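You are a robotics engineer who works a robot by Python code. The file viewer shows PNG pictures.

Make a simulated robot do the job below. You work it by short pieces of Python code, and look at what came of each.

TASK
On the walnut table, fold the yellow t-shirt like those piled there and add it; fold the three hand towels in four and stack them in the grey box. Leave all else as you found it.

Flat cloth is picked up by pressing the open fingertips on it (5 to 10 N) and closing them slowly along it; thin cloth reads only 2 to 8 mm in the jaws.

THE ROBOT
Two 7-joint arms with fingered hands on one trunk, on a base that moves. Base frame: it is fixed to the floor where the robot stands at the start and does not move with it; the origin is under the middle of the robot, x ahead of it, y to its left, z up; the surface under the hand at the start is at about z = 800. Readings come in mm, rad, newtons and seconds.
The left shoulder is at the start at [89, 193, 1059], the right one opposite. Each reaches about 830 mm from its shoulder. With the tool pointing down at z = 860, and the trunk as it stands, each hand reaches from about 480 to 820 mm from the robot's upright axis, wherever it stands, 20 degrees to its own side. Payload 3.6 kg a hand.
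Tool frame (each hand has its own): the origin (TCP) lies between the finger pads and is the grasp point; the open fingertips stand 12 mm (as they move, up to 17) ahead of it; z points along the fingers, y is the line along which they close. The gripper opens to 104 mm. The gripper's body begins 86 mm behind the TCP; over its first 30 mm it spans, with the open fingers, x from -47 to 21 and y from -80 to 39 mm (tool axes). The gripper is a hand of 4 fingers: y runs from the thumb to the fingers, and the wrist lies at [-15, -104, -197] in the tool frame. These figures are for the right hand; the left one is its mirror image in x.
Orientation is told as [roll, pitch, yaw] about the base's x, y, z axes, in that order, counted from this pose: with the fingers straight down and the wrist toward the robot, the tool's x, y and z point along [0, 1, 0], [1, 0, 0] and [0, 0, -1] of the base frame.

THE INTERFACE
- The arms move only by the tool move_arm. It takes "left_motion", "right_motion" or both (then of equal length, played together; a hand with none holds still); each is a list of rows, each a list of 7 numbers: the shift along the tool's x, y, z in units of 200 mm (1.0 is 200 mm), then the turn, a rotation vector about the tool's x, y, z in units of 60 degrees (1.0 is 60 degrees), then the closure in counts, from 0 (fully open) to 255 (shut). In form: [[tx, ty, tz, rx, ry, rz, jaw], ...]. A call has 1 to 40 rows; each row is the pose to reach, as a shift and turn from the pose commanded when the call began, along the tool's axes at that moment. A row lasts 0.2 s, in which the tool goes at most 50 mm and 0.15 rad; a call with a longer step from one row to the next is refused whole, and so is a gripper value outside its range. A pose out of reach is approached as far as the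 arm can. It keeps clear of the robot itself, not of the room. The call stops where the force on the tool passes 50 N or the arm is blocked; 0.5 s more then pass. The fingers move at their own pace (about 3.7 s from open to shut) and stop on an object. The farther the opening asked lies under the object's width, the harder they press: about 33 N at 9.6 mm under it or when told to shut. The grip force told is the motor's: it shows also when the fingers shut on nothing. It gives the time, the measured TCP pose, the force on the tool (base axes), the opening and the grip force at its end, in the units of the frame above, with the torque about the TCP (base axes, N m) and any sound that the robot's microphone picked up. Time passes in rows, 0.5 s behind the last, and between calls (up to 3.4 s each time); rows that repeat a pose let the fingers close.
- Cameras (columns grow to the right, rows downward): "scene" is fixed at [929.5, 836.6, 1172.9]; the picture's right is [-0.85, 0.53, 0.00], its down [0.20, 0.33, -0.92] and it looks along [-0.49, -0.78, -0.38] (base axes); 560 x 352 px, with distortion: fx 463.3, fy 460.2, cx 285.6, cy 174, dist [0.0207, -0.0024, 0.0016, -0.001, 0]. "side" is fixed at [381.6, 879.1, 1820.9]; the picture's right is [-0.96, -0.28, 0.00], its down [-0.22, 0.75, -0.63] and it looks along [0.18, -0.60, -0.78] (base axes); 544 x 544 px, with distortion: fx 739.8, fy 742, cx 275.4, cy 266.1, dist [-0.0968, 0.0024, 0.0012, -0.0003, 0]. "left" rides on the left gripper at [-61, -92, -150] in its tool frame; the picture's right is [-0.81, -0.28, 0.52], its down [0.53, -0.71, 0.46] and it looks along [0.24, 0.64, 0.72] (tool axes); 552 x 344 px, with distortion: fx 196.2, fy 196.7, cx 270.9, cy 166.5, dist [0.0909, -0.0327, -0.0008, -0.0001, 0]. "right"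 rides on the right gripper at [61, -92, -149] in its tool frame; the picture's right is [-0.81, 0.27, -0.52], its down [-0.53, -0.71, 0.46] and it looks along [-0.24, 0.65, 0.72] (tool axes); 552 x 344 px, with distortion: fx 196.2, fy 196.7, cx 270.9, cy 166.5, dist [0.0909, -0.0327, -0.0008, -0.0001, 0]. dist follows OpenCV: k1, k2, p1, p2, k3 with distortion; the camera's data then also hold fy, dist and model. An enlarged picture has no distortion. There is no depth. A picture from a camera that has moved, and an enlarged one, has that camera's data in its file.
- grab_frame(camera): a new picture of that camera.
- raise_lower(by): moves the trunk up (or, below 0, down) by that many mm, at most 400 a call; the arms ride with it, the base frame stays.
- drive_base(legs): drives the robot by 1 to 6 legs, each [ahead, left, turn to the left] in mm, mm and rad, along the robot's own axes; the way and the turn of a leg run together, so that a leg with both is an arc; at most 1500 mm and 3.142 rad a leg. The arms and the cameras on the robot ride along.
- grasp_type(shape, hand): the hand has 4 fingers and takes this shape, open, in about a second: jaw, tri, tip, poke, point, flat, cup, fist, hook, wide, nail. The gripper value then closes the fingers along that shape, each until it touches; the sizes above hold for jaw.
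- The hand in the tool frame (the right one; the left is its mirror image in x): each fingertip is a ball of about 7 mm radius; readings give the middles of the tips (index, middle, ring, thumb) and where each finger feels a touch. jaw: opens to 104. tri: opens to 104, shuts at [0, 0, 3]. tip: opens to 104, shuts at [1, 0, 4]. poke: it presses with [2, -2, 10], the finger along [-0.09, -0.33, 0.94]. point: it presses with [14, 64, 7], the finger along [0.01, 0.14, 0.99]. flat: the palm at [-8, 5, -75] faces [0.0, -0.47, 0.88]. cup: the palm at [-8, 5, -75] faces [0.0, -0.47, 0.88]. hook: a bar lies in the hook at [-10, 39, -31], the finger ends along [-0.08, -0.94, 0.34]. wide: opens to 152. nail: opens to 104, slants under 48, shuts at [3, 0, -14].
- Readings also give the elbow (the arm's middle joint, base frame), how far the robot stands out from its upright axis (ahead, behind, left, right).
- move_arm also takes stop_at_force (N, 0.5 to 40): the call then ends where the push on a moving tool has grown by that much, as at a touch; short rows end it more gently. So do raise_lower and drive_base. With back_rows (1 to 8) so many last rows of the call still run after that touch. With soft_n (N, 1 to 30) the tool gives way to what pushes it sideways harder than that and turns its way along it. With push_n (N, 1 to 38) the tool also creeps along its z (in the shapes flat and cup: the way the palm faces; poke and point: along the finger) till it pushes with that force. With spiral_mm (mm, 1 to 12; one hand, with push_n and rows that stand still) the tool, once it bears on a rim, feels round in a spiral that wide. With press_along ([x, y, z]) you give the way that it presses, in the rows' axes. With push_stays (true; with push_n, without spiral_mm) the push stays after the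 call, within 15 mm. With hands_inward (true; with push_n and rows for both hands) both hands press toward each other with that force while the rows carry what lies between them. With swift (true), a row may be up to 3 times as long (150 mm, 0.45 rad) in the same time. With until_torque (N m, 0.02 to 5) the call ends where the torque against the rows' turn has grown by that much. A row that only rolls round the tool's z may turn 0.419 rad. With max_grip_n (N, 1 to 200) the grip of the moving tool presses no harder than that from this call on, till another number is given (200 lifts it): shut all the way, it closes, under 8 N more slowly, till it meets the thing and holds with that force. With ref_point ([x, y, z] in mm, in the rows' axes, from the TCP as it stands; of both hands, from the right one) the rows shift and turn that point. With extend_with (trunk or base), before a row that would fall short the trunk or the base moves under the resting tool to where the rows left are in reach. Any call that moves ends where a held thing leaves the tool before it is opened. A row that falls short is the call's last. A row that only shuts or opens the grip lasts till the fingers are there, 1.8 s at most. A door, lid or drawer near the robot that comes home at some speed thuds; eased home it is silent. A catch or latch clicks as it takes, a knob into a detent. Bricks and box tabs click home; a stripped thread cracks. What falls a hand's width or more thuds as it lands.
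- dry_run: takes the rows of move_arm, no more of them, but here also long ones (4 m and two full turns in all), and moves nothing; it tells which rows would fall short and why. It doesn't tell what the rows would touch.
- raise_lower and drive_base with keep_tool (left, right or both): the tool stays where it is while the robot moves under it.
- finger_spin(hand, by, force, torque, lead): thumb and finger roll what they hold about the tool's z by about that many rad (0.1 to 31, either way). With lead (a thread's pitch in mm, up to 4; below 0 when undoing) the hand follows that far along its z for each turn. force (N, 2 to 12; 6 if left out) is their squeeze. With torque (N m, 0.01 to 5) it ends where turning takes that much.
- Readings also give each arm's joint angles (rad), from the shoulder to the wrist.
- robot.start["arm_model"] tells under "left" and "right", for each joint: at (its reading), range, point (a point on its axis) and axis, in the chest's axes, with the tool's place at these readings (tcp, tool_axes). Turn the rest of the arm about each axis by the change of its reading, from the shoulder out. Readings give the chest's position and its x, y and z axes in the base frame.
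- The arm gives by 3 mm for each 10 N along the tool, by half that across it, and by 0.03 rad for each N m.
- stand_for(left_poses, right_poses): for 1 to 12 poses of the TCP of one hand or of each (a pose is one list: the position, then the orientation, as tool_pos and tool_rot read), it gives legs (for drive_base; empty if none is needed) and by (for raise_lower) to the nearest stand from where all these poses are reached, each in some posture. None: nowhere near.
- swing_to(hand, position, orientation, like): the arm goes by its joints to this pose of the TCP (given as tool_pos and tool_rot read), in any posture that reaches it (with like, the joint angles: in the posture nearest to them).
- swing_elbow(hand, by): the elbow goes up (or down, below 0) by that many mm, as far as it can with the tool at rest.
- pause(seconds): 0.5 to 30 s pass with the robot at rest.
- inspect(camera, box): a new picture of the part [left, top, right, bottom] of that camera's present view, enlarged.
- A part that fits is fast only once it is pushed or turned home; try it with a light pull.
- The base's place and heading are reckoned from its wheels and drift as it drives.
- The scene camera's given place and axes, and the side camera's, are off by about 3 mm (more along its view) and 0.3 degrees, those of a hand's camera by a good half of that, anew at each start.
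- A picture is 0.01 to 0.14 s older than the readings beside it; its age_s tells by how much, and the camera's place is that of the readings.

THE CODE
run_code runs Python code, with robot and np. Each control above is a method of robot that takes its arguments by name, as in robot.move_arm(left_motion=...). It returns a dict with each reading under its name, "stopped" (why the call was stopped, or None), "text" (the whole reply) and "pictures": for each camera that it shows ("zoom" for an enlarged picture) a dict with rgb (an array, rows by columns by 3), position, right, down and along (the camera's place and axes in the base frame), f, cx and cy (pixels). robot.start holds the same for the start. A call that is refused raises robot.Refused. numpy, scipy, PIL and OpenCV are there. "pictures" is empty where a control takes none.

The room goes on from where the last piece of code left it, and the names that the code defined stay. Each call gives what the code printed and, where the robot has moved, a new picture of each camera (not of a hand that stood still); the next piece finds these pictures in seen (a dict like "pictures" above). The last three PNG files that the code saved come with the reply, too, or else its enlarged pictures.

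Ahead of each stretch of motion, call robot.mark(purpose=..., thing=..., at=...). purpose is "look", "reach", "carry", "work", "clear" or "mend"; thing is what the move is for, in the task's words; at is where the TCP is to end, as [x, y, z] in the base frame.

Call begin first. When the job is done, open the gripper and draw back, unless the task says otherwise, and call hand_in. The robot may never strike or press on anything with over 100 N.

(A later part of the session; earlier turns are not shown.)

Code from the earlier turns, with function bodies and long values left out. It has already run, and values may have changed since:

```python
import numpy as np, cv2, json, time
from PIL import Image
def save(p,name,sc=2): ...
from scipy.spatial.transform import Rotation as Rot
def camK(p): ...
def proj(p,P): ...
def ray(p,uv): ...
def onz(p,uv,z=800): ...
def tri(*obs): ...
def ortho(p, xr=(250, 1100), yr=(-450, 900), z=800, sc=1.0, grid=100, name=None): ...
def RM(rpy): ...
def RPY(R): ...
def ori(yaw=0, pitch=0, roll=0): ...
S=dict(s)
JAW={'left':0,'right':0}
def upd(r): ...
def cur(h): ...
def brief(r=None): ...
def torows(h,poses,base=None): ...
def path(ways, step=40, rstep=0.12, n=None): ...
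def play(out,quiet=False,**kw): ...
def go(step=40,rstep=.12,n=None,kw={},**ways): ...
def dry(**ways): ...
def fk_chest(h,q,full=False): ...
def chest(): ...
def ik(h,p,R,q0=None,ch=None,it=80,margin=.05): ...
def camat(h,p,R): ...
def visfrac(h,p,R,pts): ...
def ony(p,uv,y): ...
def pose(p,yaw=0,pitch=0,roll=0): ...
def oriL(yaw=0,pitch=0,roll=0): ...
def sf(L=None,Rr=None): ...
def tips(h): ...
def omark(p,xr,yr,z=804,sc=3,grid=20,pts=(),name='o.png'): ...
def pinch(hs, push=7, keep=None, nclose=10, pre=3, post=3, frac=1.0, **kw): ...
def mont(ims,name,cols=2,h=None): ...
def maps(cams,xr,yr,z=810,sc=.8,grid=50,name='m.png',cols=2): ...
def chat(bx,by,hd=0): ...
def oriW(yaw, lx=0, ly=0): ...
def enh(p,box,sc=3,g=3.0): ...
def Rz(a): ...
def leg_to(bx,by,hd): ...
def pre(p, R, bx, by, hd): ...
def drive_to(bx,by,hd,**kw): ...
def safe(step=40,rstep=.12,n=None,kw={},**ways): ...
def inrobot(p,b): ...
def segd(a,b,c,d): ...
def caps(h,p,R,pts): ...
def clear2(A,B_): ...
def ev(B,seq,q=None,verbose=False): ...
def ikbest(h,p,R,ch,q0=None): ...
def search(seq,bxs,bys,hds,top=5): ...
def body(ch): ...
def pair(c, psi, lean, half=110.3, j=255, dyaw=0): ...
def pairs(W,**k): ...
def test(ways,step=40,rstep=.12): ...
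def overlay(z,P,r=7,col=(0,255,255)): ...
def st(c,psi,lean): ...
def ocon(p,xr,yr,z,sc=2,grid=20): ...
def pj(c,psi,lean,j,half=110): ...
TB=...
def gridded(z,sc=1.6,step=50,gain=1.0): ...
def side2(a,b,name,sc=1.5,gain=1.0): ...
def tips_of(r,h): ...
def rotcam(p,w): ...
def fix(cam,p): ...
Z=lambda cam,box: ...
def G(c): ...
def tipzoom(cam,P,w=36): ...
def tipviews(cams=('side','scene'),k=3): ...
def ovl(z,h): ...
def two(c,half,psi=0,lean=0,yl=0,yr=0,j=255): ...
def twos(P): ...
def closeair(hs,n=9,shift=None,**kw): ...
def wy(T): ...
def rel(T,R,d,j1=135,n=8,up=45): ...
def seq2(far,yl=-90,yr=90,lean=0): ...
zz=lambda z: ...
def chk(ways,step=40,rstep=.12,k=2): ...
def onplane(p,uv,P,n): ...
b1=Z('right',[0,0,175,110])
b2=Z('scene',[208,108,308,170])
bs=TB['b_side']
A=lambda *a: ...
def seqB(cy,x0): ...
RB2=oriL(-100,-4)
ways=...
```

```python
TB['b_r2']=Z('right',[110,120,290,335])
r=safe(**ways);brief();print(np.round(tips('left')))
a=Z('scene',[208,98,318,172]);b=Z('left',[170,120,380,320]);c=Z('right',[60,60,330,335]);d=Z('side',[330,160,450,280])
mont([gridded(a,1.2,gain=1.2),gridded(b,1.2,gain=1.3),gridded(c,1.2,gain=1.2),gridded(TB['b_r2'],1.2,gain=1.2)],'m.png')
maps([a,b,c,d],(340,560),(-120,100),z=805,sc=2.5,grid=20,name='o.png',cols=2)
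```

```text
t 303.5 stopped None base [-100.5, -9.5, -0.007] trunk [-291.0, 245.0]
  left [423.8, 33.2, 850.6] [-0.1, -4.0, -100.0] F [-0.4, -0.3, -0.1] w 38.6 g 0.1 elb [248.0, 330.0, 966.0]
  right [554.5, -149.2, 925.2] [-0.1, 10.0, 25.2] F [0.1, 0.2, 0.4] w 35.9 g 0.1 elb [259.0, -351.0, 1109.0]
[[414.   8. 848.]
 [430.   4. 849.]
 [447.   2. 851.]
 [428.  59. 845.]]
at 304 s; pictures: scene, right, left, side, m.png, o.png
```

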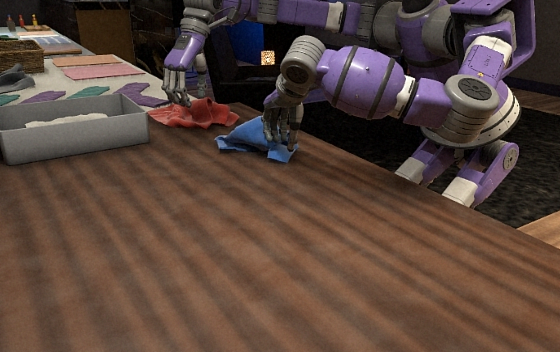

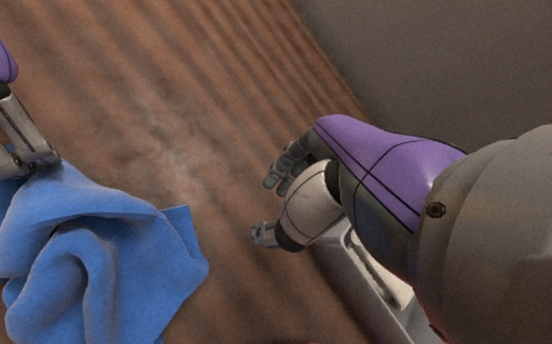

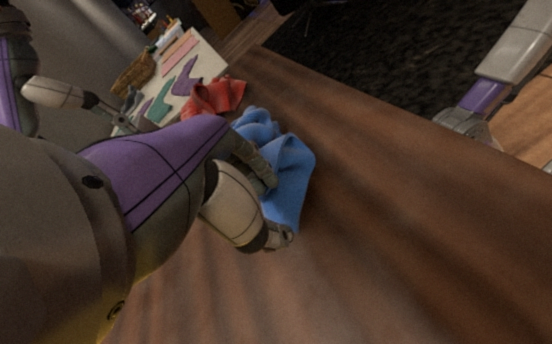

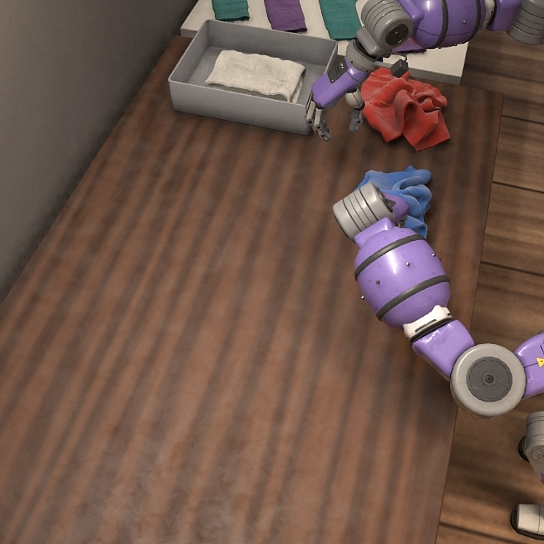

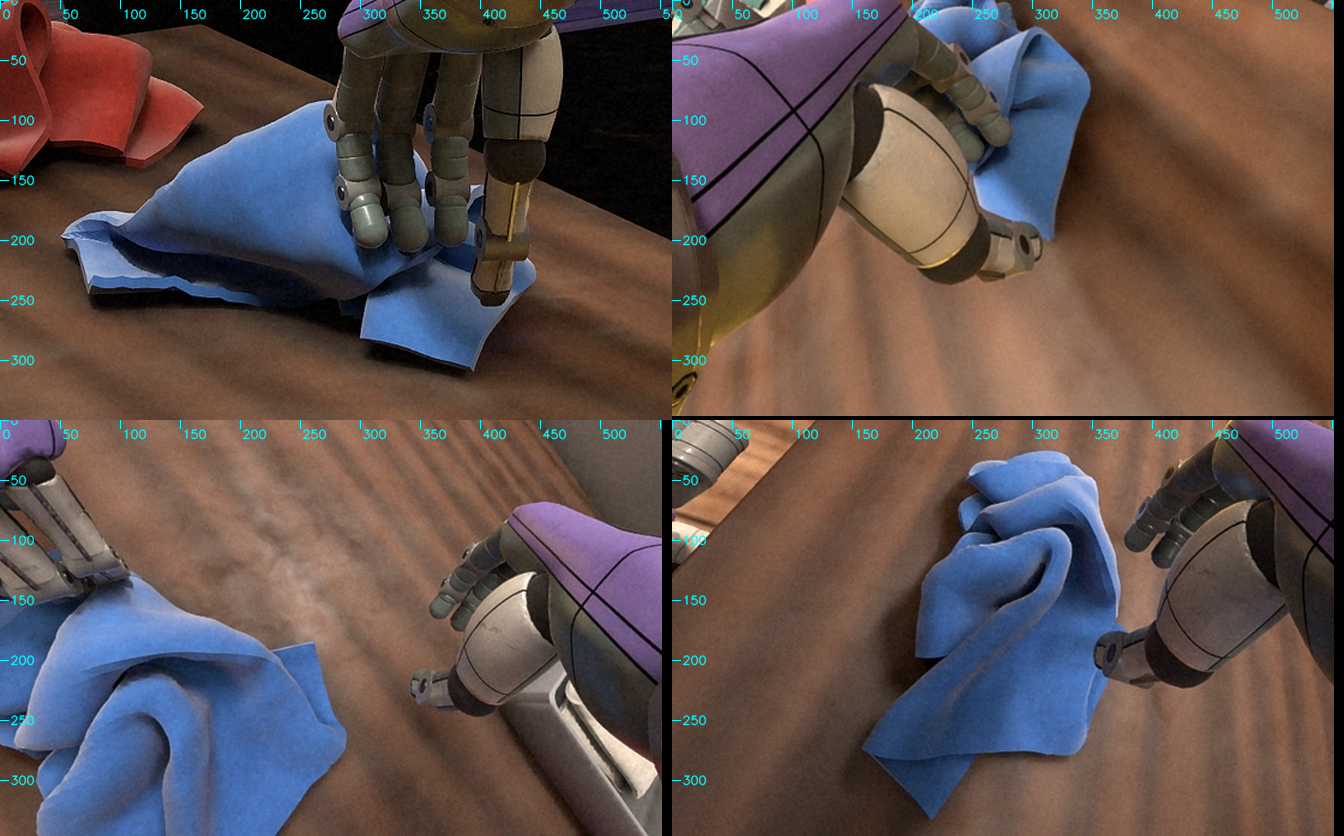

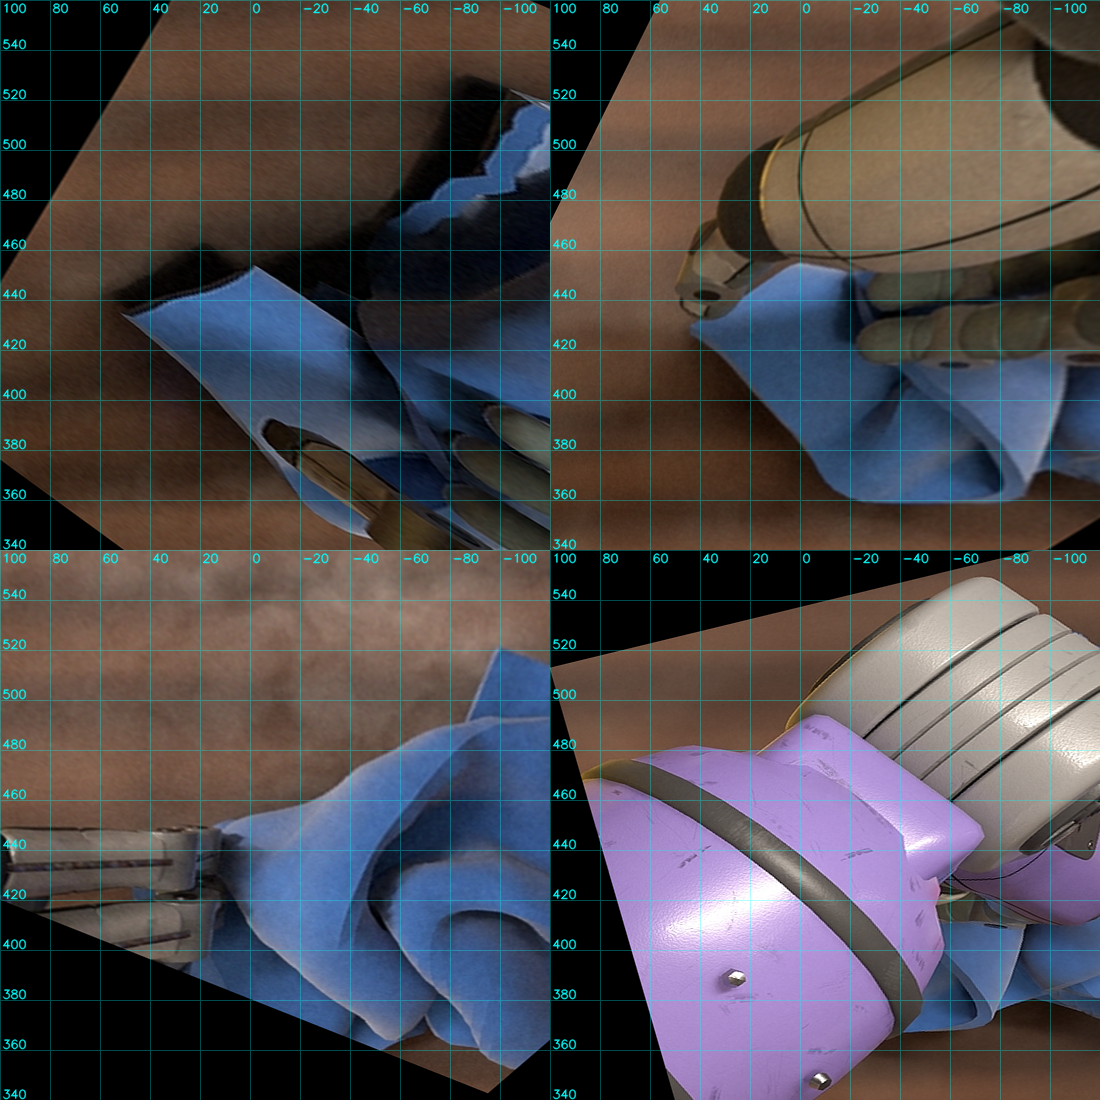

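```python
robot.mark(purpose='reach',thing='blue hand towel',at=[418,20,812])
r=play(path(dict(left=[((421,32,830),RB2,162),((420.5,31.5,815),RB2,162)]),step=14),quiet=True)
r=pinch(['left'],keep={'left':.8},push=5,nclose=8,pre=2,post=2,max_grip_n=15);print(np.round(tips('left')))
a=Z('scene',[238,108,318,172]);b=Z('left',[200,140,350,290])
side2(a,b,'m.png',sc=1.2,gain=1.3)
```

```text
>> ["left joints allow a turn about the tool's z of: [2.269, -3.491]", 'stops so far: 1']
t 307.5 stopped None base [-100.5, -9.5, -0.007] trunk [-291.0, 245.0]
  left [418.0, 18.6, 815.9] [0.4, -4.0, -100.0] F [-0.4, -0.1, 3.5] w 0.0 g 13.9 elb [244.0, 324.0, 947.0]
  right [554.2, -149.2, 925.6] [-0.1, 10.0, 25.2] F [0.3, 0.1, 0.3] w 35.9 g 0.1 elb [259.0, -352.0, 1109.0]
[[410.  17. 813.]
 [428.  15. 812.]
 [445.  15. 816.]
 [419.  24. 812.]]
at 307 s; pictures: scene, left, side, m.png
```

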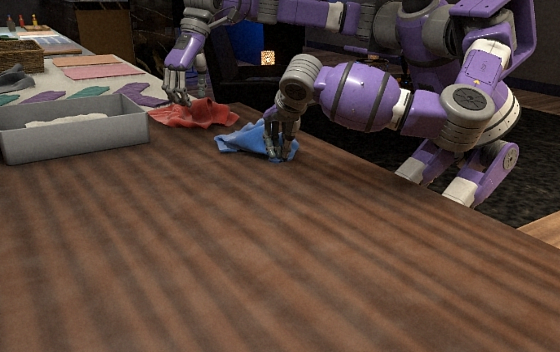

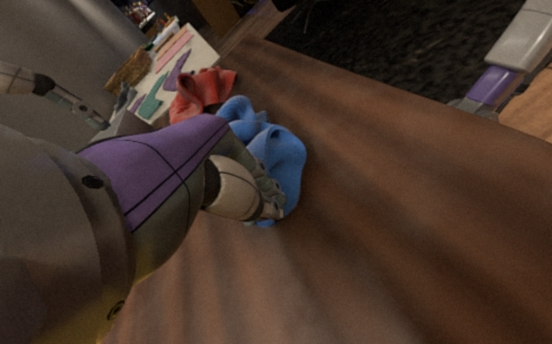

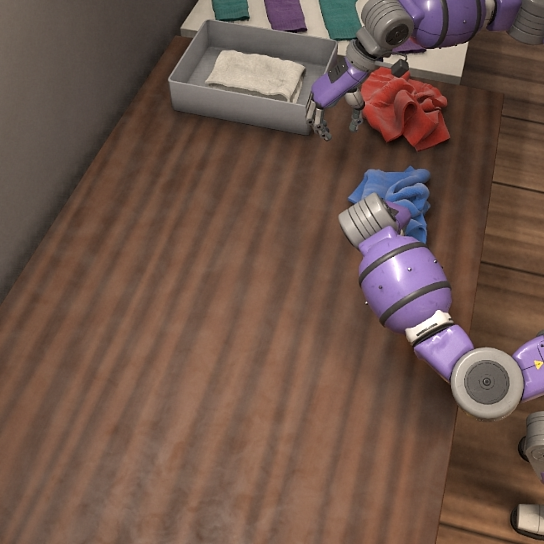

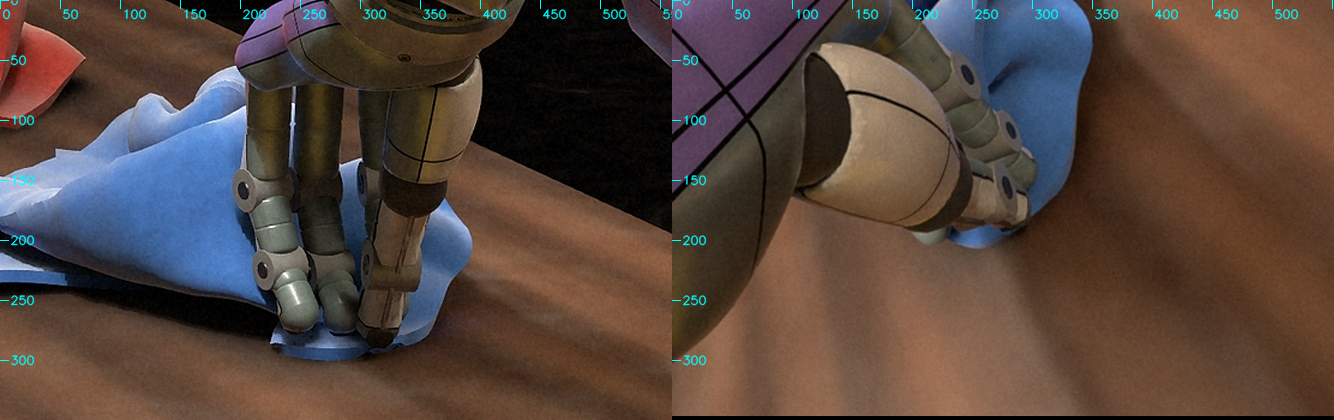

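```python
robot.mark(purpose='mend',thing='blue hand towel',at=[420,30,842])
r=play(path(dict(left=[((418.5,21,832),RB2,225),((420,30,842),RB2,150)]),n=7),quiet=True);brief()
a=Z('scene',[238,118,318,172]);b=Z('left',[200,140,350,290])
side2(a,b,'m.png',sc=1.2,gain=1.3)
maps([a,b],(340,520),(-80,100),z=805,sc=3,grid=20,name='o.png',cols=2)
```

```text
t 309.4 stopped None base [-100.5, -9.5, -0.007] trunk [-291.0, 245.0]
  left [420.0, 29.8, 841.3] [-0.4, -4.2, -100.0] F [-0.4, -0.5, 0.2] w 36.3 g 0.1 elb [246.0, 329.0, 958.0]
  right [554.3, -149.3, 925.4] [-0.1, 10.0, 25.2] F [0.1, 0.0, 0.2] w 35.9 g 0.1 elb [259.0, -352.0, 1109.0]
at 309 s; pictures: scene, left, side, m.png, o.png
```

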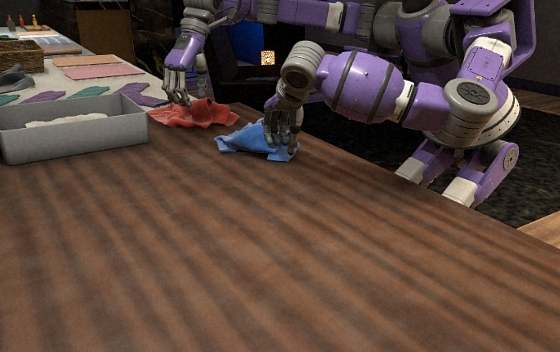

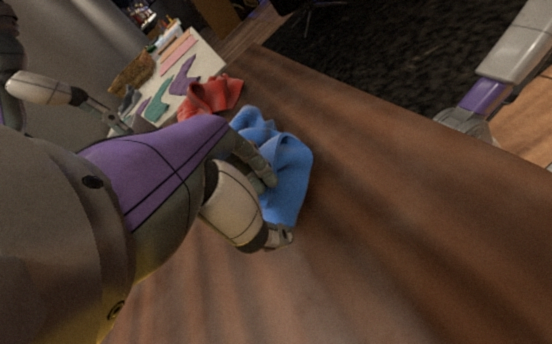

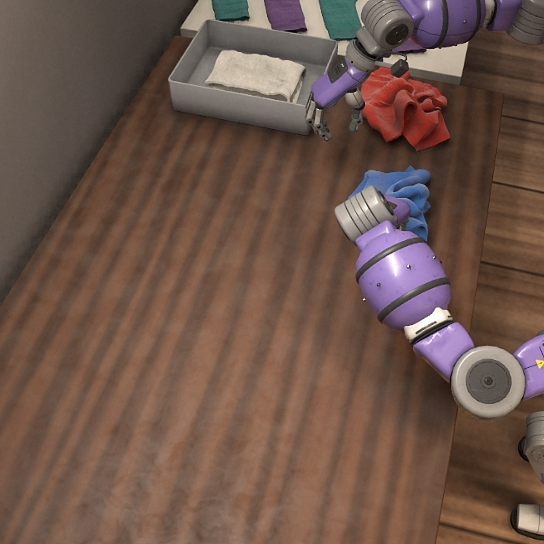

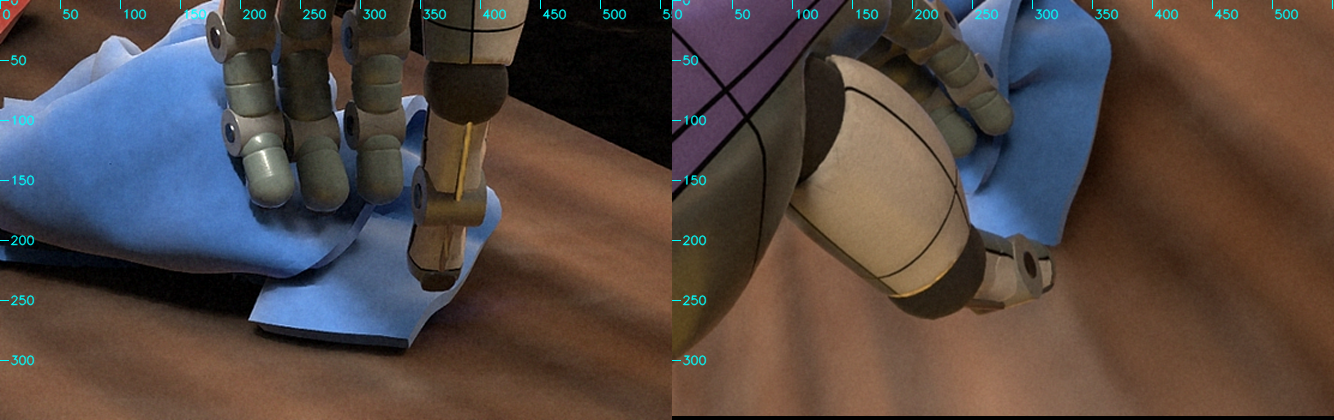

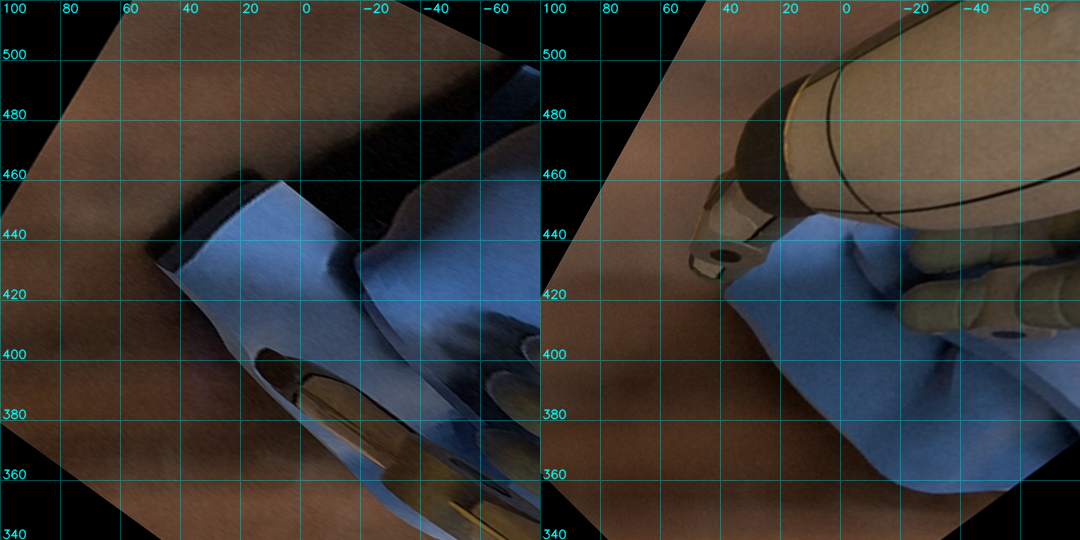

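```python
c=Z('right',[0,130,240,330]);d=Z('side',[330,160,450,280])
print('tip',tri((a,(340,286)),(b,(322,203))))
print('B1',tri((a,(240,230)),(b,(245,165))))
for z in(812,820,828):
    print(z,'scene',[tuple(np.round(onz(a,uv,z)[:2])) for uv in[(240,230),(280,208),(310,172),(340,110)]],'left',[tuple(np.round(onz(b,uv,z)[:2])) for uv in[(245,165),(268,145),(275,100),(290,10)]])
side2(c,d,'m.png',sc=1.2,gain=1.3)
maps([c,d],(340,560),(-220,60),z=810,sc=2.2,grid=20,name='o.png',cols=2)
```

```text
tip (array([423.27802844,  34.99575735, 799.53211121]), [0.7694114834446374, 0.7694114834446525])
B1 (array([443.46319006,   1.74147975, 813.15247517]), [0.668748345724741, 0.6687483457246645])
812 scene [(np.float64(442.0), np.float64(-2.0)), (np.float64(418.0), np.float64(-14.0)), (np.float64(389.0), np.float64(-42.0)), (np.float64(341.0), np.float64(-97.0))] left [(np.float64(443.0), np.float64(2.0)), (np.float64(428.0), np.float64(1.0)), (np.float64(414.0), np.float64(-19.0)), (np.float64(379.0), np.float64(-66.0))]
820 scene [(np.float64(452.0), np.float64(16.0)), (np.float64(430.0), np.float64(5.0)), (np.float64(401.0), np.float64(-22.0)), (np.float64(354.0), np.float64(-77.0))] left [(np.float64(440.0), np.float64(8.0)), (np.float64(426.0), np.float64(7.0)), (np.float64(412.0), np.float64(-11.0)), (np.float64(379.0), np.float64(-56.0))]
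828 scene [(np.float64(463.0), np.float64(35.0)), (np.float64(441.0), np.float64(23.0)), (np.float64(413.0), np.float64(-3.0)), (np.float64(367.0), np.float64(-56.0))] left [(np.float64(437.0), np.float64(14.0)), (np.float64(424.0), np.float64(14.0)), (np.float64(411.0), np.float64(-4.0)), (np.float64(379.0), np.float64(-46.0))]
at 309 s; pictures: m.png, o.png
```

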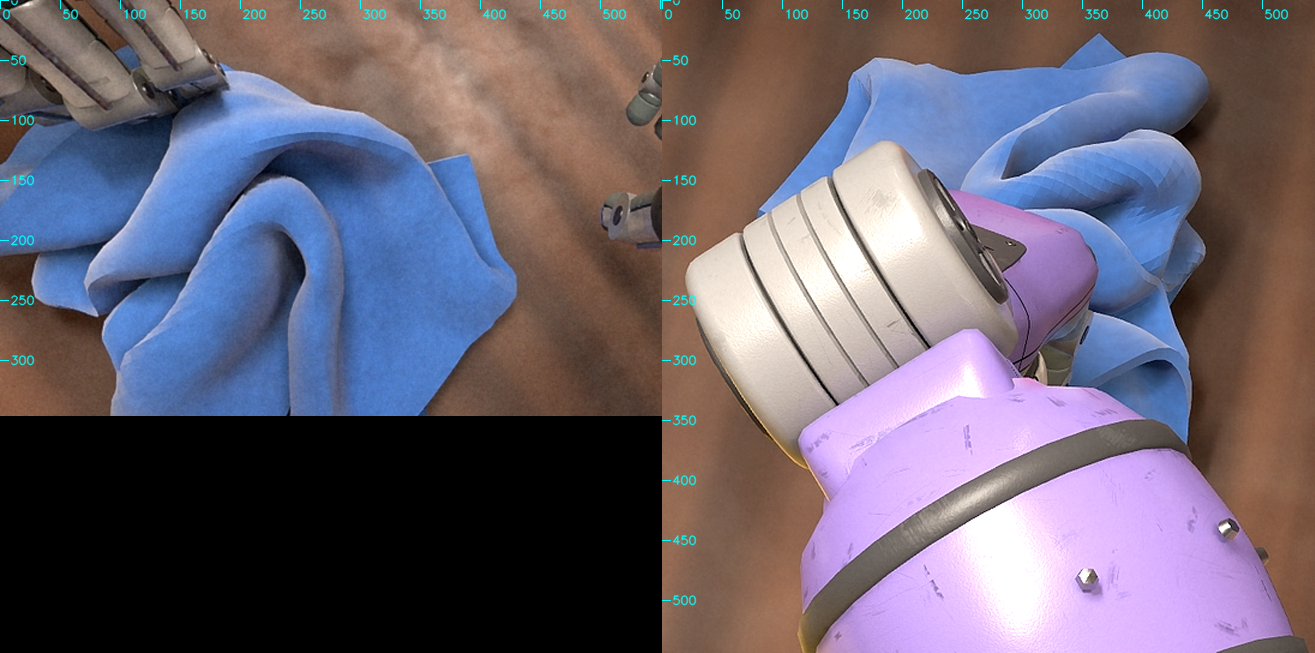

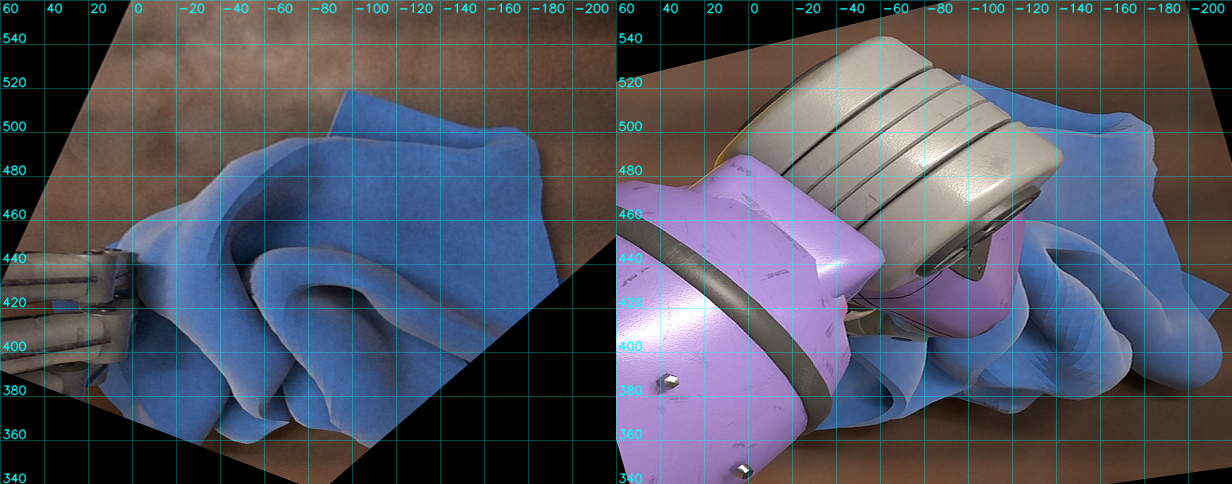

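```python
def pinch2(spec,push=8,nclose=8,pre=3,post=2,**kw):
    # spec: hand -> (keep, extra pitch in deg while closing)
    out={}
    for h,(k,dp) in spec.items():
        p,R=cur(h);j0=JAW[h];w=S[h+'_gripper_width']
        d=R[:,1].copy();d[2]=0;d/=np.linalg.norm(d);sh=d*k*(w-5)/2
        o=[(p,R,j0)]*pre
        for i in range(1,nclose+1):
            u=i/nclose;o.append((p+sh*u,R@Rot.from_rotvec([np.radians(dp*u),0,0]).as_matrix(),j0+(255-j0)*u))
        out[h]=o+[o[-1]]*post
    r=play(out,quiet=True,push_n=push,**kw);brief();return r
print(np.round(oriL(0,0)@Rot.from_rotvec([np.radians(10),0,0]).as_matrix()-oriL(0,10),3))
RB2=oriL(-100,-7)
robot.mark(purpose='mend',thing='blue hand towel',at=[418,22,814])
r=play(path(dict(left=[((422,42,826),RB2,158),((422,41,816),RB2,158),((418.5,22.5,815),RB2,158)]),step=8),quiet=True);brief();print(np.round(tips('left')))
a=Z('scene',[238,118,318,172]);b=Z('left',[200,140,350,290])
side2(a,b,'m.png',sc=1.2,gain=1.3)
```

```text
[[0. 0. 0.]
 [0. 0. 0.]
 [0. 0. 0.]]
t 311.3 stopped None base [-100.5, -9.5, -0.007] trunk [-291.0, 245.0]
  left [419.2, 23.2, 815.1] [0.2, -6.6, -100.1] F [-0.5, 1.3, 2.8] w 39.6 g 0.0 elb [238.0, 328.0, 940.0]
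  right [554.2, -149.1, 925.5] [-0.1, 10.0, 25.2] F [0.1, 0.0, 0.3] w 35.9 g 0.1 elb [259.0, -352.0, 1109.0]
[[408.  -2. 814.]
 [425.  -6. 815.]
 [442.  -9. 818.]
 [424.  51. 809.]]
at 311 s; pictures: scene, left, side, m.png
```

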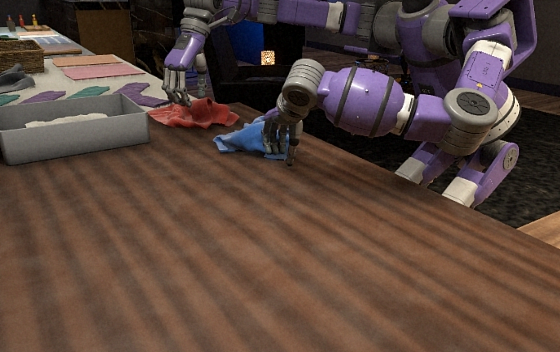

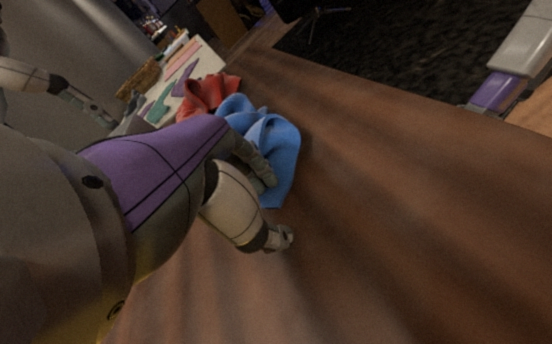

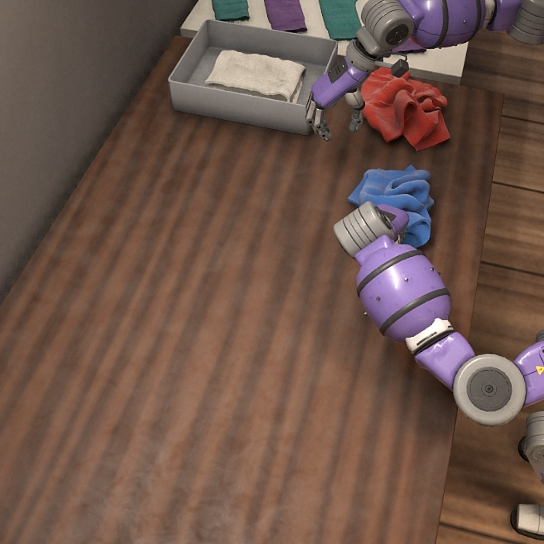

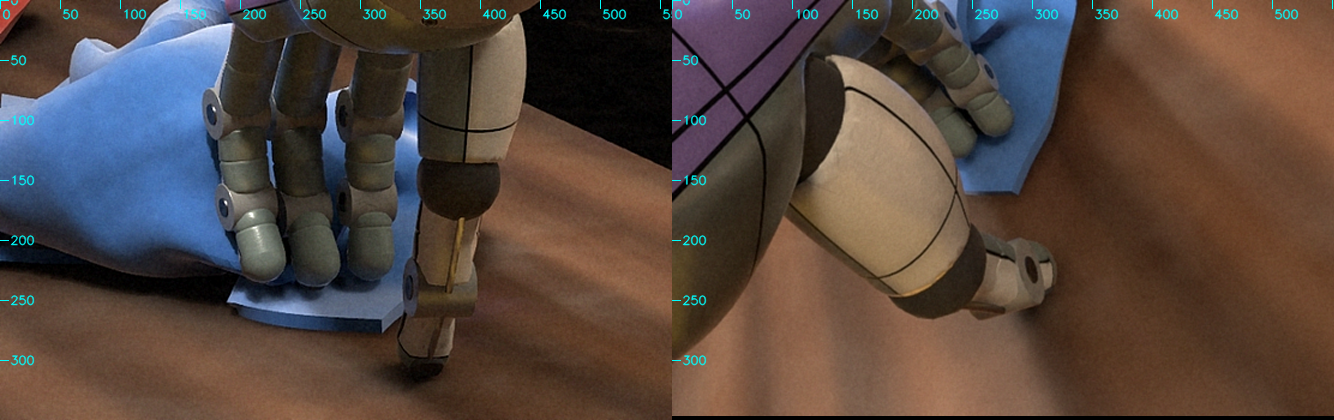

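```python
robot.mark(purpose='mend',thing='blue hand towel',at=[425,125,815])
RB2=oriL(-100,-2)
out=path(dict(left=[((420,45,814),oriL(-100,-3),158),((428,125,813),RB2,158)]),step=16)
r=play(out,quiet=True,push_n=4);brief();print(np.round(tips('left')))
a=Z('scene',[200,108,345,198]);b=Z('left',[190,90,370,290]);c=Z('right',[0,60,260,340]);d=Z('side',[330,150,460,300])
mont([gridded(a,1.2,gain=1.2),gridded(b,1.2,gain=1.3),gridded(c,1.2,gain=1.2),gridded(d,1.0,gain=1.2)],'m.png')
```

```text
t 313.4 stopped None base [-100.5, -9.5, -0.007] trunk [-291.0, 245.0]
  left [427.7, 123.0, 812.7] [0.1, -2.6, -100.1] F [-0.4, -2.4, 6.6] w 39.6 g 0.1 elb [214.0, 371.0, 952.0]
  right [554.0, -149.6, 925.6] [-0.1, 10.0, 25.2] F [0.2, 0.0, 0.3] w 35.9 g 0.1 elb [259.0, -352.0, 1109.0]
[[416.  98. 809.]
 [433.  95. 809.]
 [451.  91. 814.]
 [433. 150. 808.]]
at 313 s; pictures: scene, left, side, m.png
```

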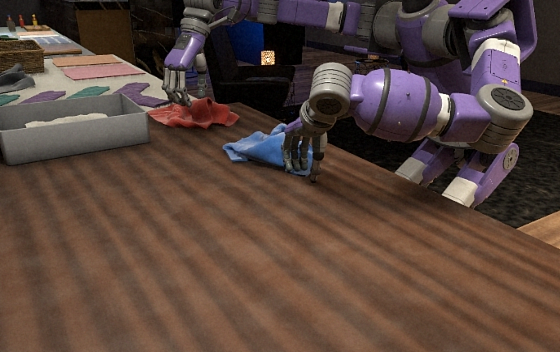

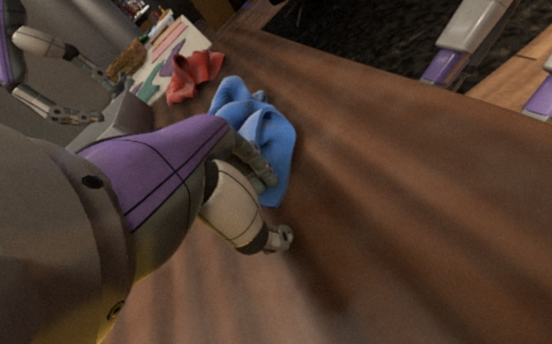

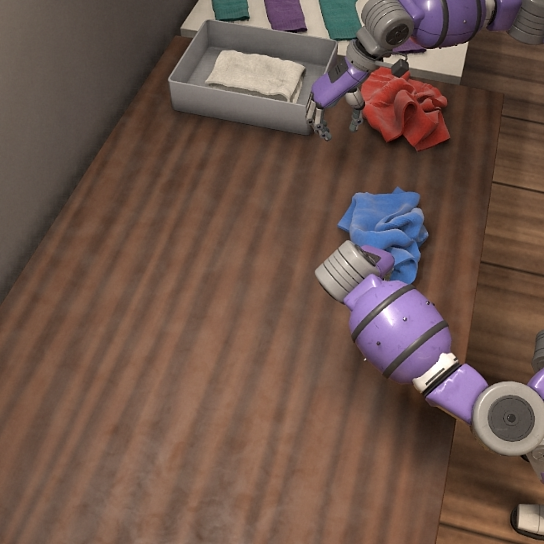

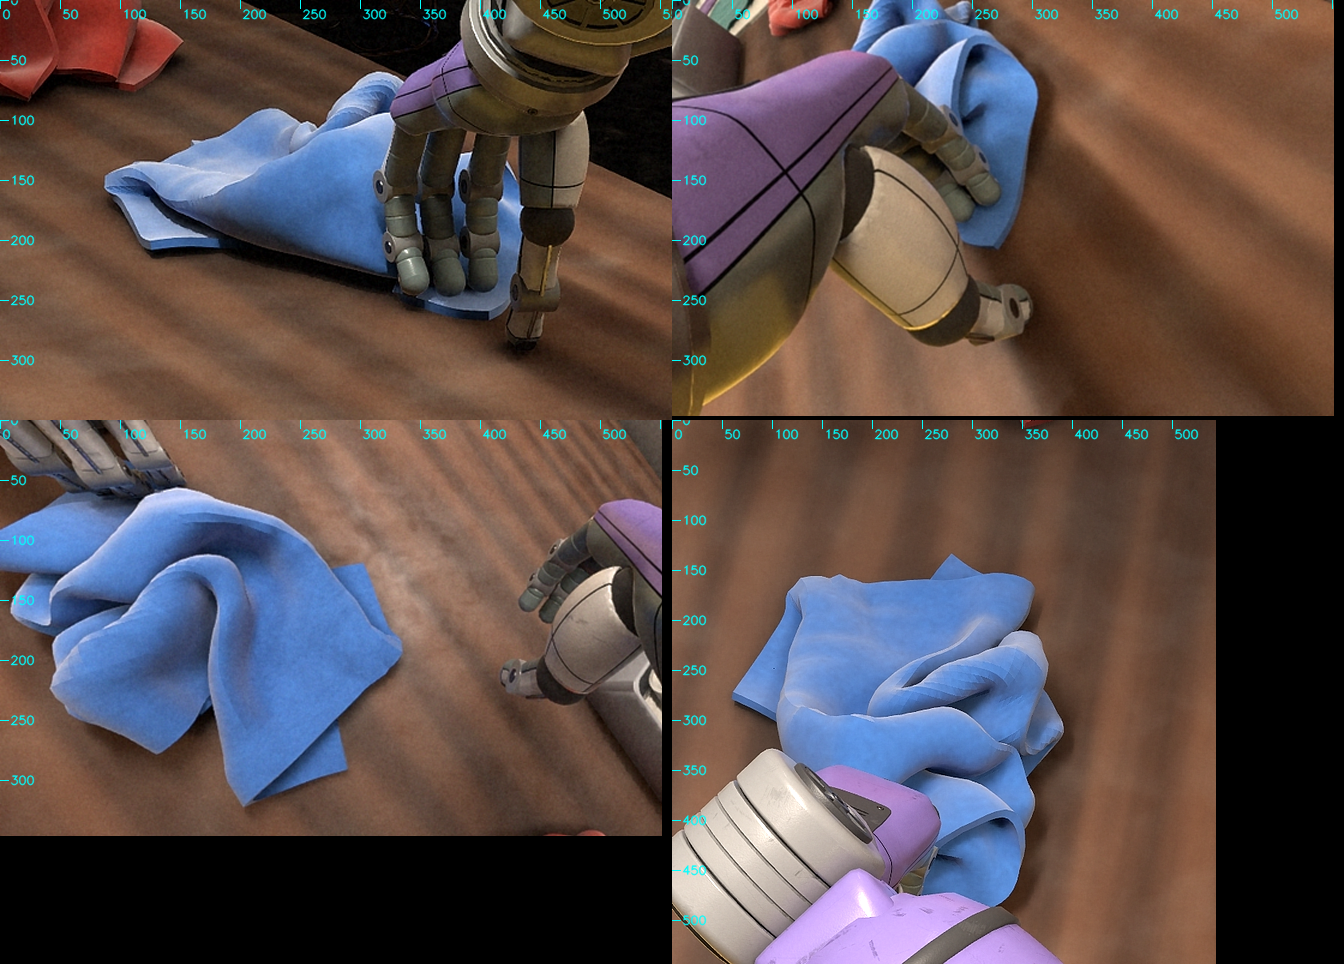

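```python
print(tri((c,(303,120)),(a,(127,199)),(d,(62,274))),tri((c,(303,120)),(a,(127,199))))
maps([c,d],(380,600),(-160,120),z=808,sc=2.2,grid=20,name='o.png',cols=2)
```

```text
(array([526.34208801, -26.73976036, 806.89596902]), [2.3644852054150203, 0.5219963415274239, 2.7624411394964485]) (array([524.68925036, -27.39334544, 806.64699479]), [0.765542639408137, 0.7655426394082853])
at 313 s; pictures: o.png
```

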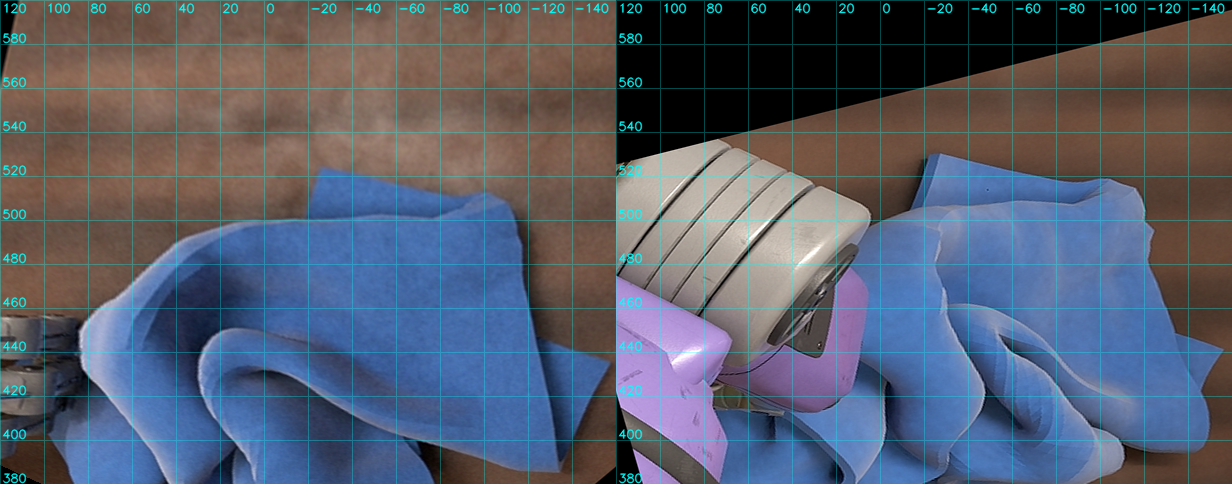

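```python
def thumb_at(P,R,j): return np.array(P,float)-R@[0,-(104*(1-j/255)+15)/2,2]
def fing_at(P,R,j): return np.array(P,float)-R@[0,(104*(1-j/255)+15)/2,3.5]
R1=oriL(55,-4)
robot.mark(purpose='mend',thing='blue hand towel',at=list(thumb_at((512,-38,812),R1,165)))
ways=dict(right=[(thumb_at((522,-70,880),oriL(45,2),165),oriL(45,2),165),(thumb_at((514,-38,838),R1,165),R1,165),(thumb_at((512,-38,813),R1,165),R1,165)])
print(chk(ways))
r=safe(step=25,**ways);brief();print(np.round(tips('right')))
a=Z('scene',[200,108,345,198]);c=Z('right',[150,130,330,310])
side2(a,c,'m.png',sc=1.2,gain=1.2)
```

```text
(6, (0, 96, 887), 'every row is in reach\nright fingertips at the last pose, as now bent (base frame): [[537.0, 6.0, 815.0], [552.0, -3.0, 815.0], [565.0, -13.0, 819.0], [514.0, -37.0, 812.0]]')
t 316.4 stopped None base [-100.5, -9.5, -0.007] trunk [-291.0, 245.0]
  left [427.5, 124.4, 812.9] [0.1, -2.4, -100.1] F [-1.2, 0.2, 6.7] w 37.7 g 0.1 elb [213.0, 371.0, 954.0]
  right [527.8, -16.8, 817.0] [-0.1, -3.9, 54.8] F [0.7, 0.3, 1.7] w 35.4 g 0.1 elb [271.0, -328.0, 1027.0]
[[537.   7. 814.]
 [552.  -2. 815.]
 [566. -12. 819.]
 [513. -38. 812.]]
at 316 s; pictures: scene, right, side, m.png
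```

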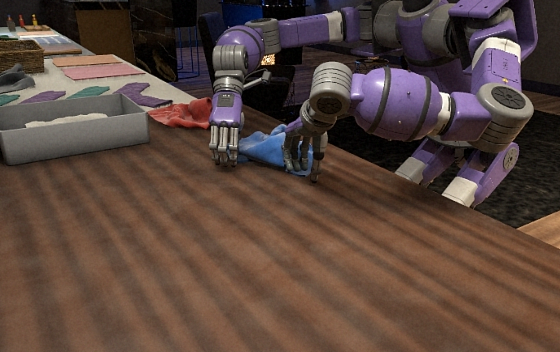

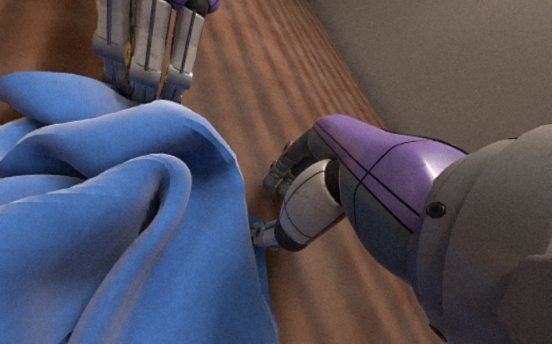

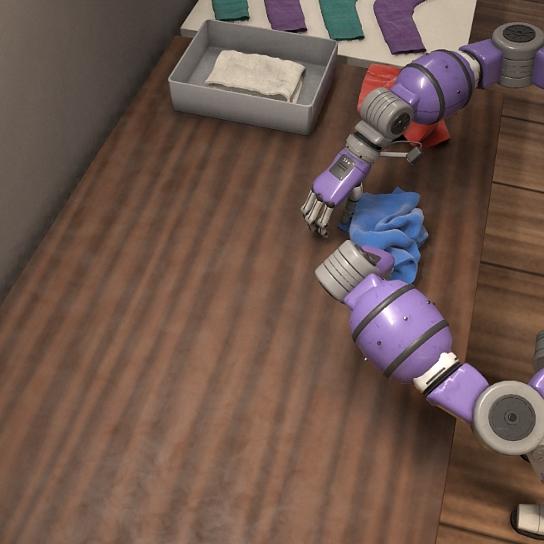

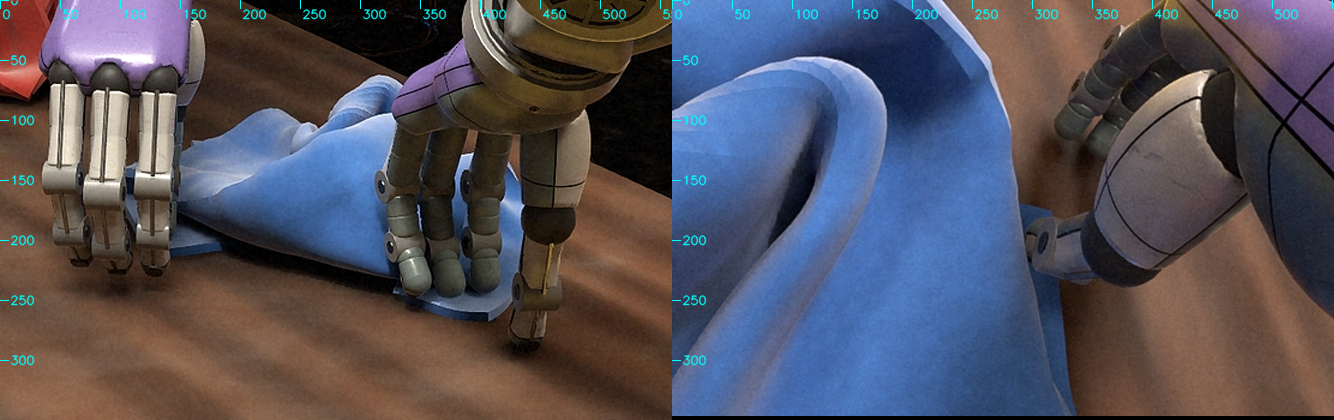

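```python
pl,Rl=cur('left');R2=oriL(35,-4);R3=oriL(10,-4)
robot.mark(purpose='mend',thing='blue hand towel',at=list(thumb_at((598,-92,812),R3,165)))
out=path(dict(left=[(pl+[0,25,.5],Rl,158),(pl+[-3,68,.5],Rl,158)],right=[(thumb_at((555,-50,811.5),R2,165),R2,165),(thumb_at((598,-92,811.5),R3,165),R3,165)]),step=14)
out={h:[(cur(h)[0],cur(h)[1],JAW[h])]+o for h,o in out.items()}
r=play(out,quiet=True,push_n=4);brief();print(np.round(tips('left')),np.round(tips('right')))
a=Z('scene',[170,100,370,225]);b=Z('left',[150,60,380,290]);c=Z('right',[0,60,330,340]);d=Z('side',[280,150,460,330])
mont([gridded(a,1.2,gain=1.2),gridded(b,1.2,gain=1.3),gridded(c,1.2,gain=1.2),gridded(d,1.0,gain=1.2)],'m.png')
```

```text
t 319.1 stopped None base [-100.5, -9.5, -0.007] trunk [-291.0, 245.0]
  left [424.1, 191.7, 812.7] [0.1, -2.5, -100.1] F [0.2, -1.6, 4.0] w 39.3 g 0.0 elb [190.0, 398.0, 960.0]
  right [623.2, -87.1, 816.6] [0.3, -3.8, 9.9] F [-0.3, 1.5, 3.6] w 35.6 g 0.0 elb [283.0, -299.0, 1033.0]
[[414. 168. 810.]
 [431. 164. 810.]
 [447. 160. 814.]
 [429. 219. 808.]] [[ 646.  -77.  814.]
 [ 651.  -93.  814.]
 [ 653. -110.  818.]
 [ 598.  -92.  812.]]
at 319 s; pictures: scene, right, left, side, m.png
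```

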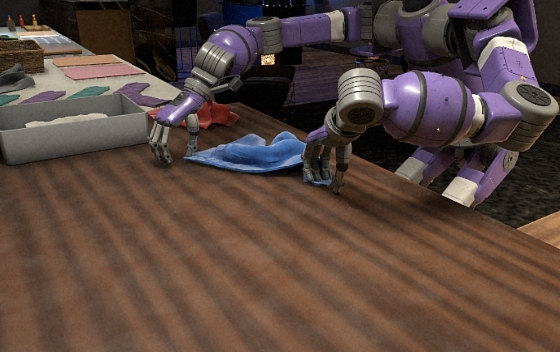

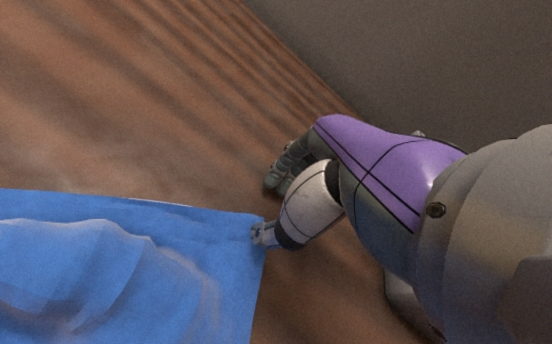

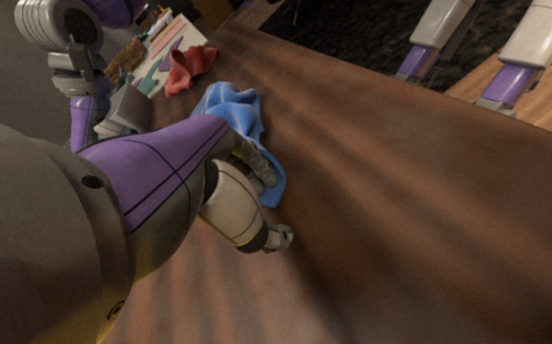

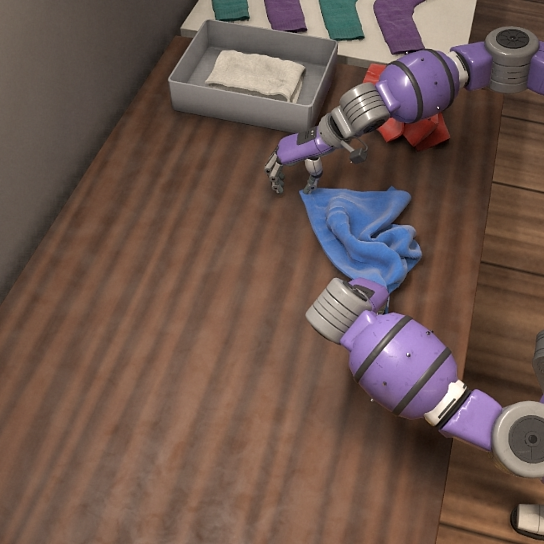

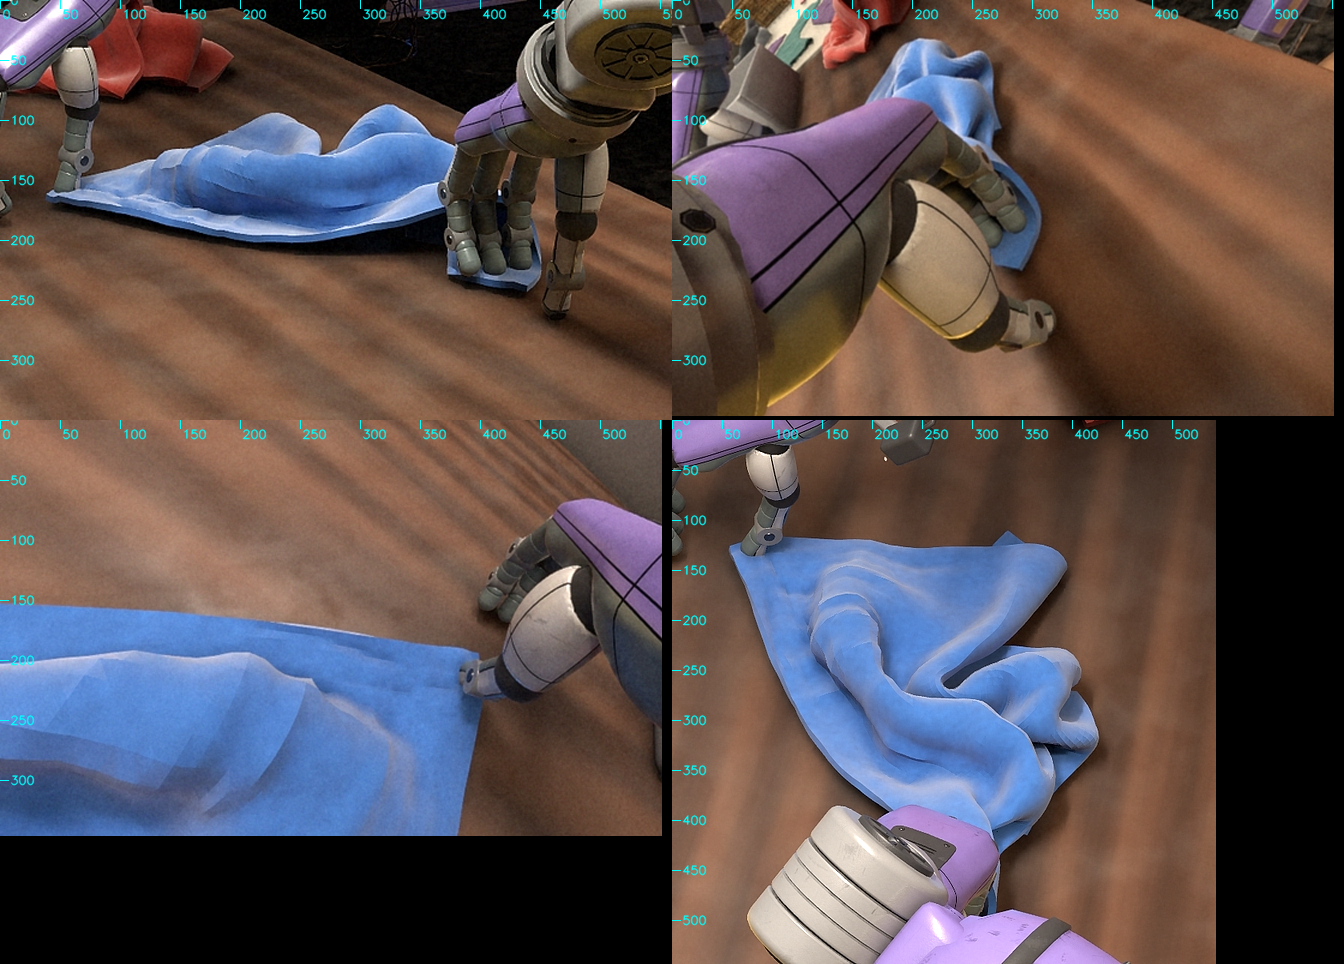

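```python
a=Z('scene',[275,135,355,200]);b=Z('left',[225,120,315,230]);c=Z('right',[180,160,310,290]);d=Z('side',[285,170,345,230]);e=Z('right',[0,160,100,344])
mont([gridded(a,1.2,gain=1.4),gridded(b,1.2,gain=1.5),gridded(c,1.2,gain=1.2),gridded(e,1.2,gain=1.2)],'m.png')
mont([ortho(b,xr=(360,500),yr=(80,240),z=805,sc=3.5,grid=20),ortho(G('right'),xr=(520,660),yr=(-150,10),z=805,sc=3.5,grid=20)],'o.png')
```

```text
at 319 s; pictures: m.png, o.png
```

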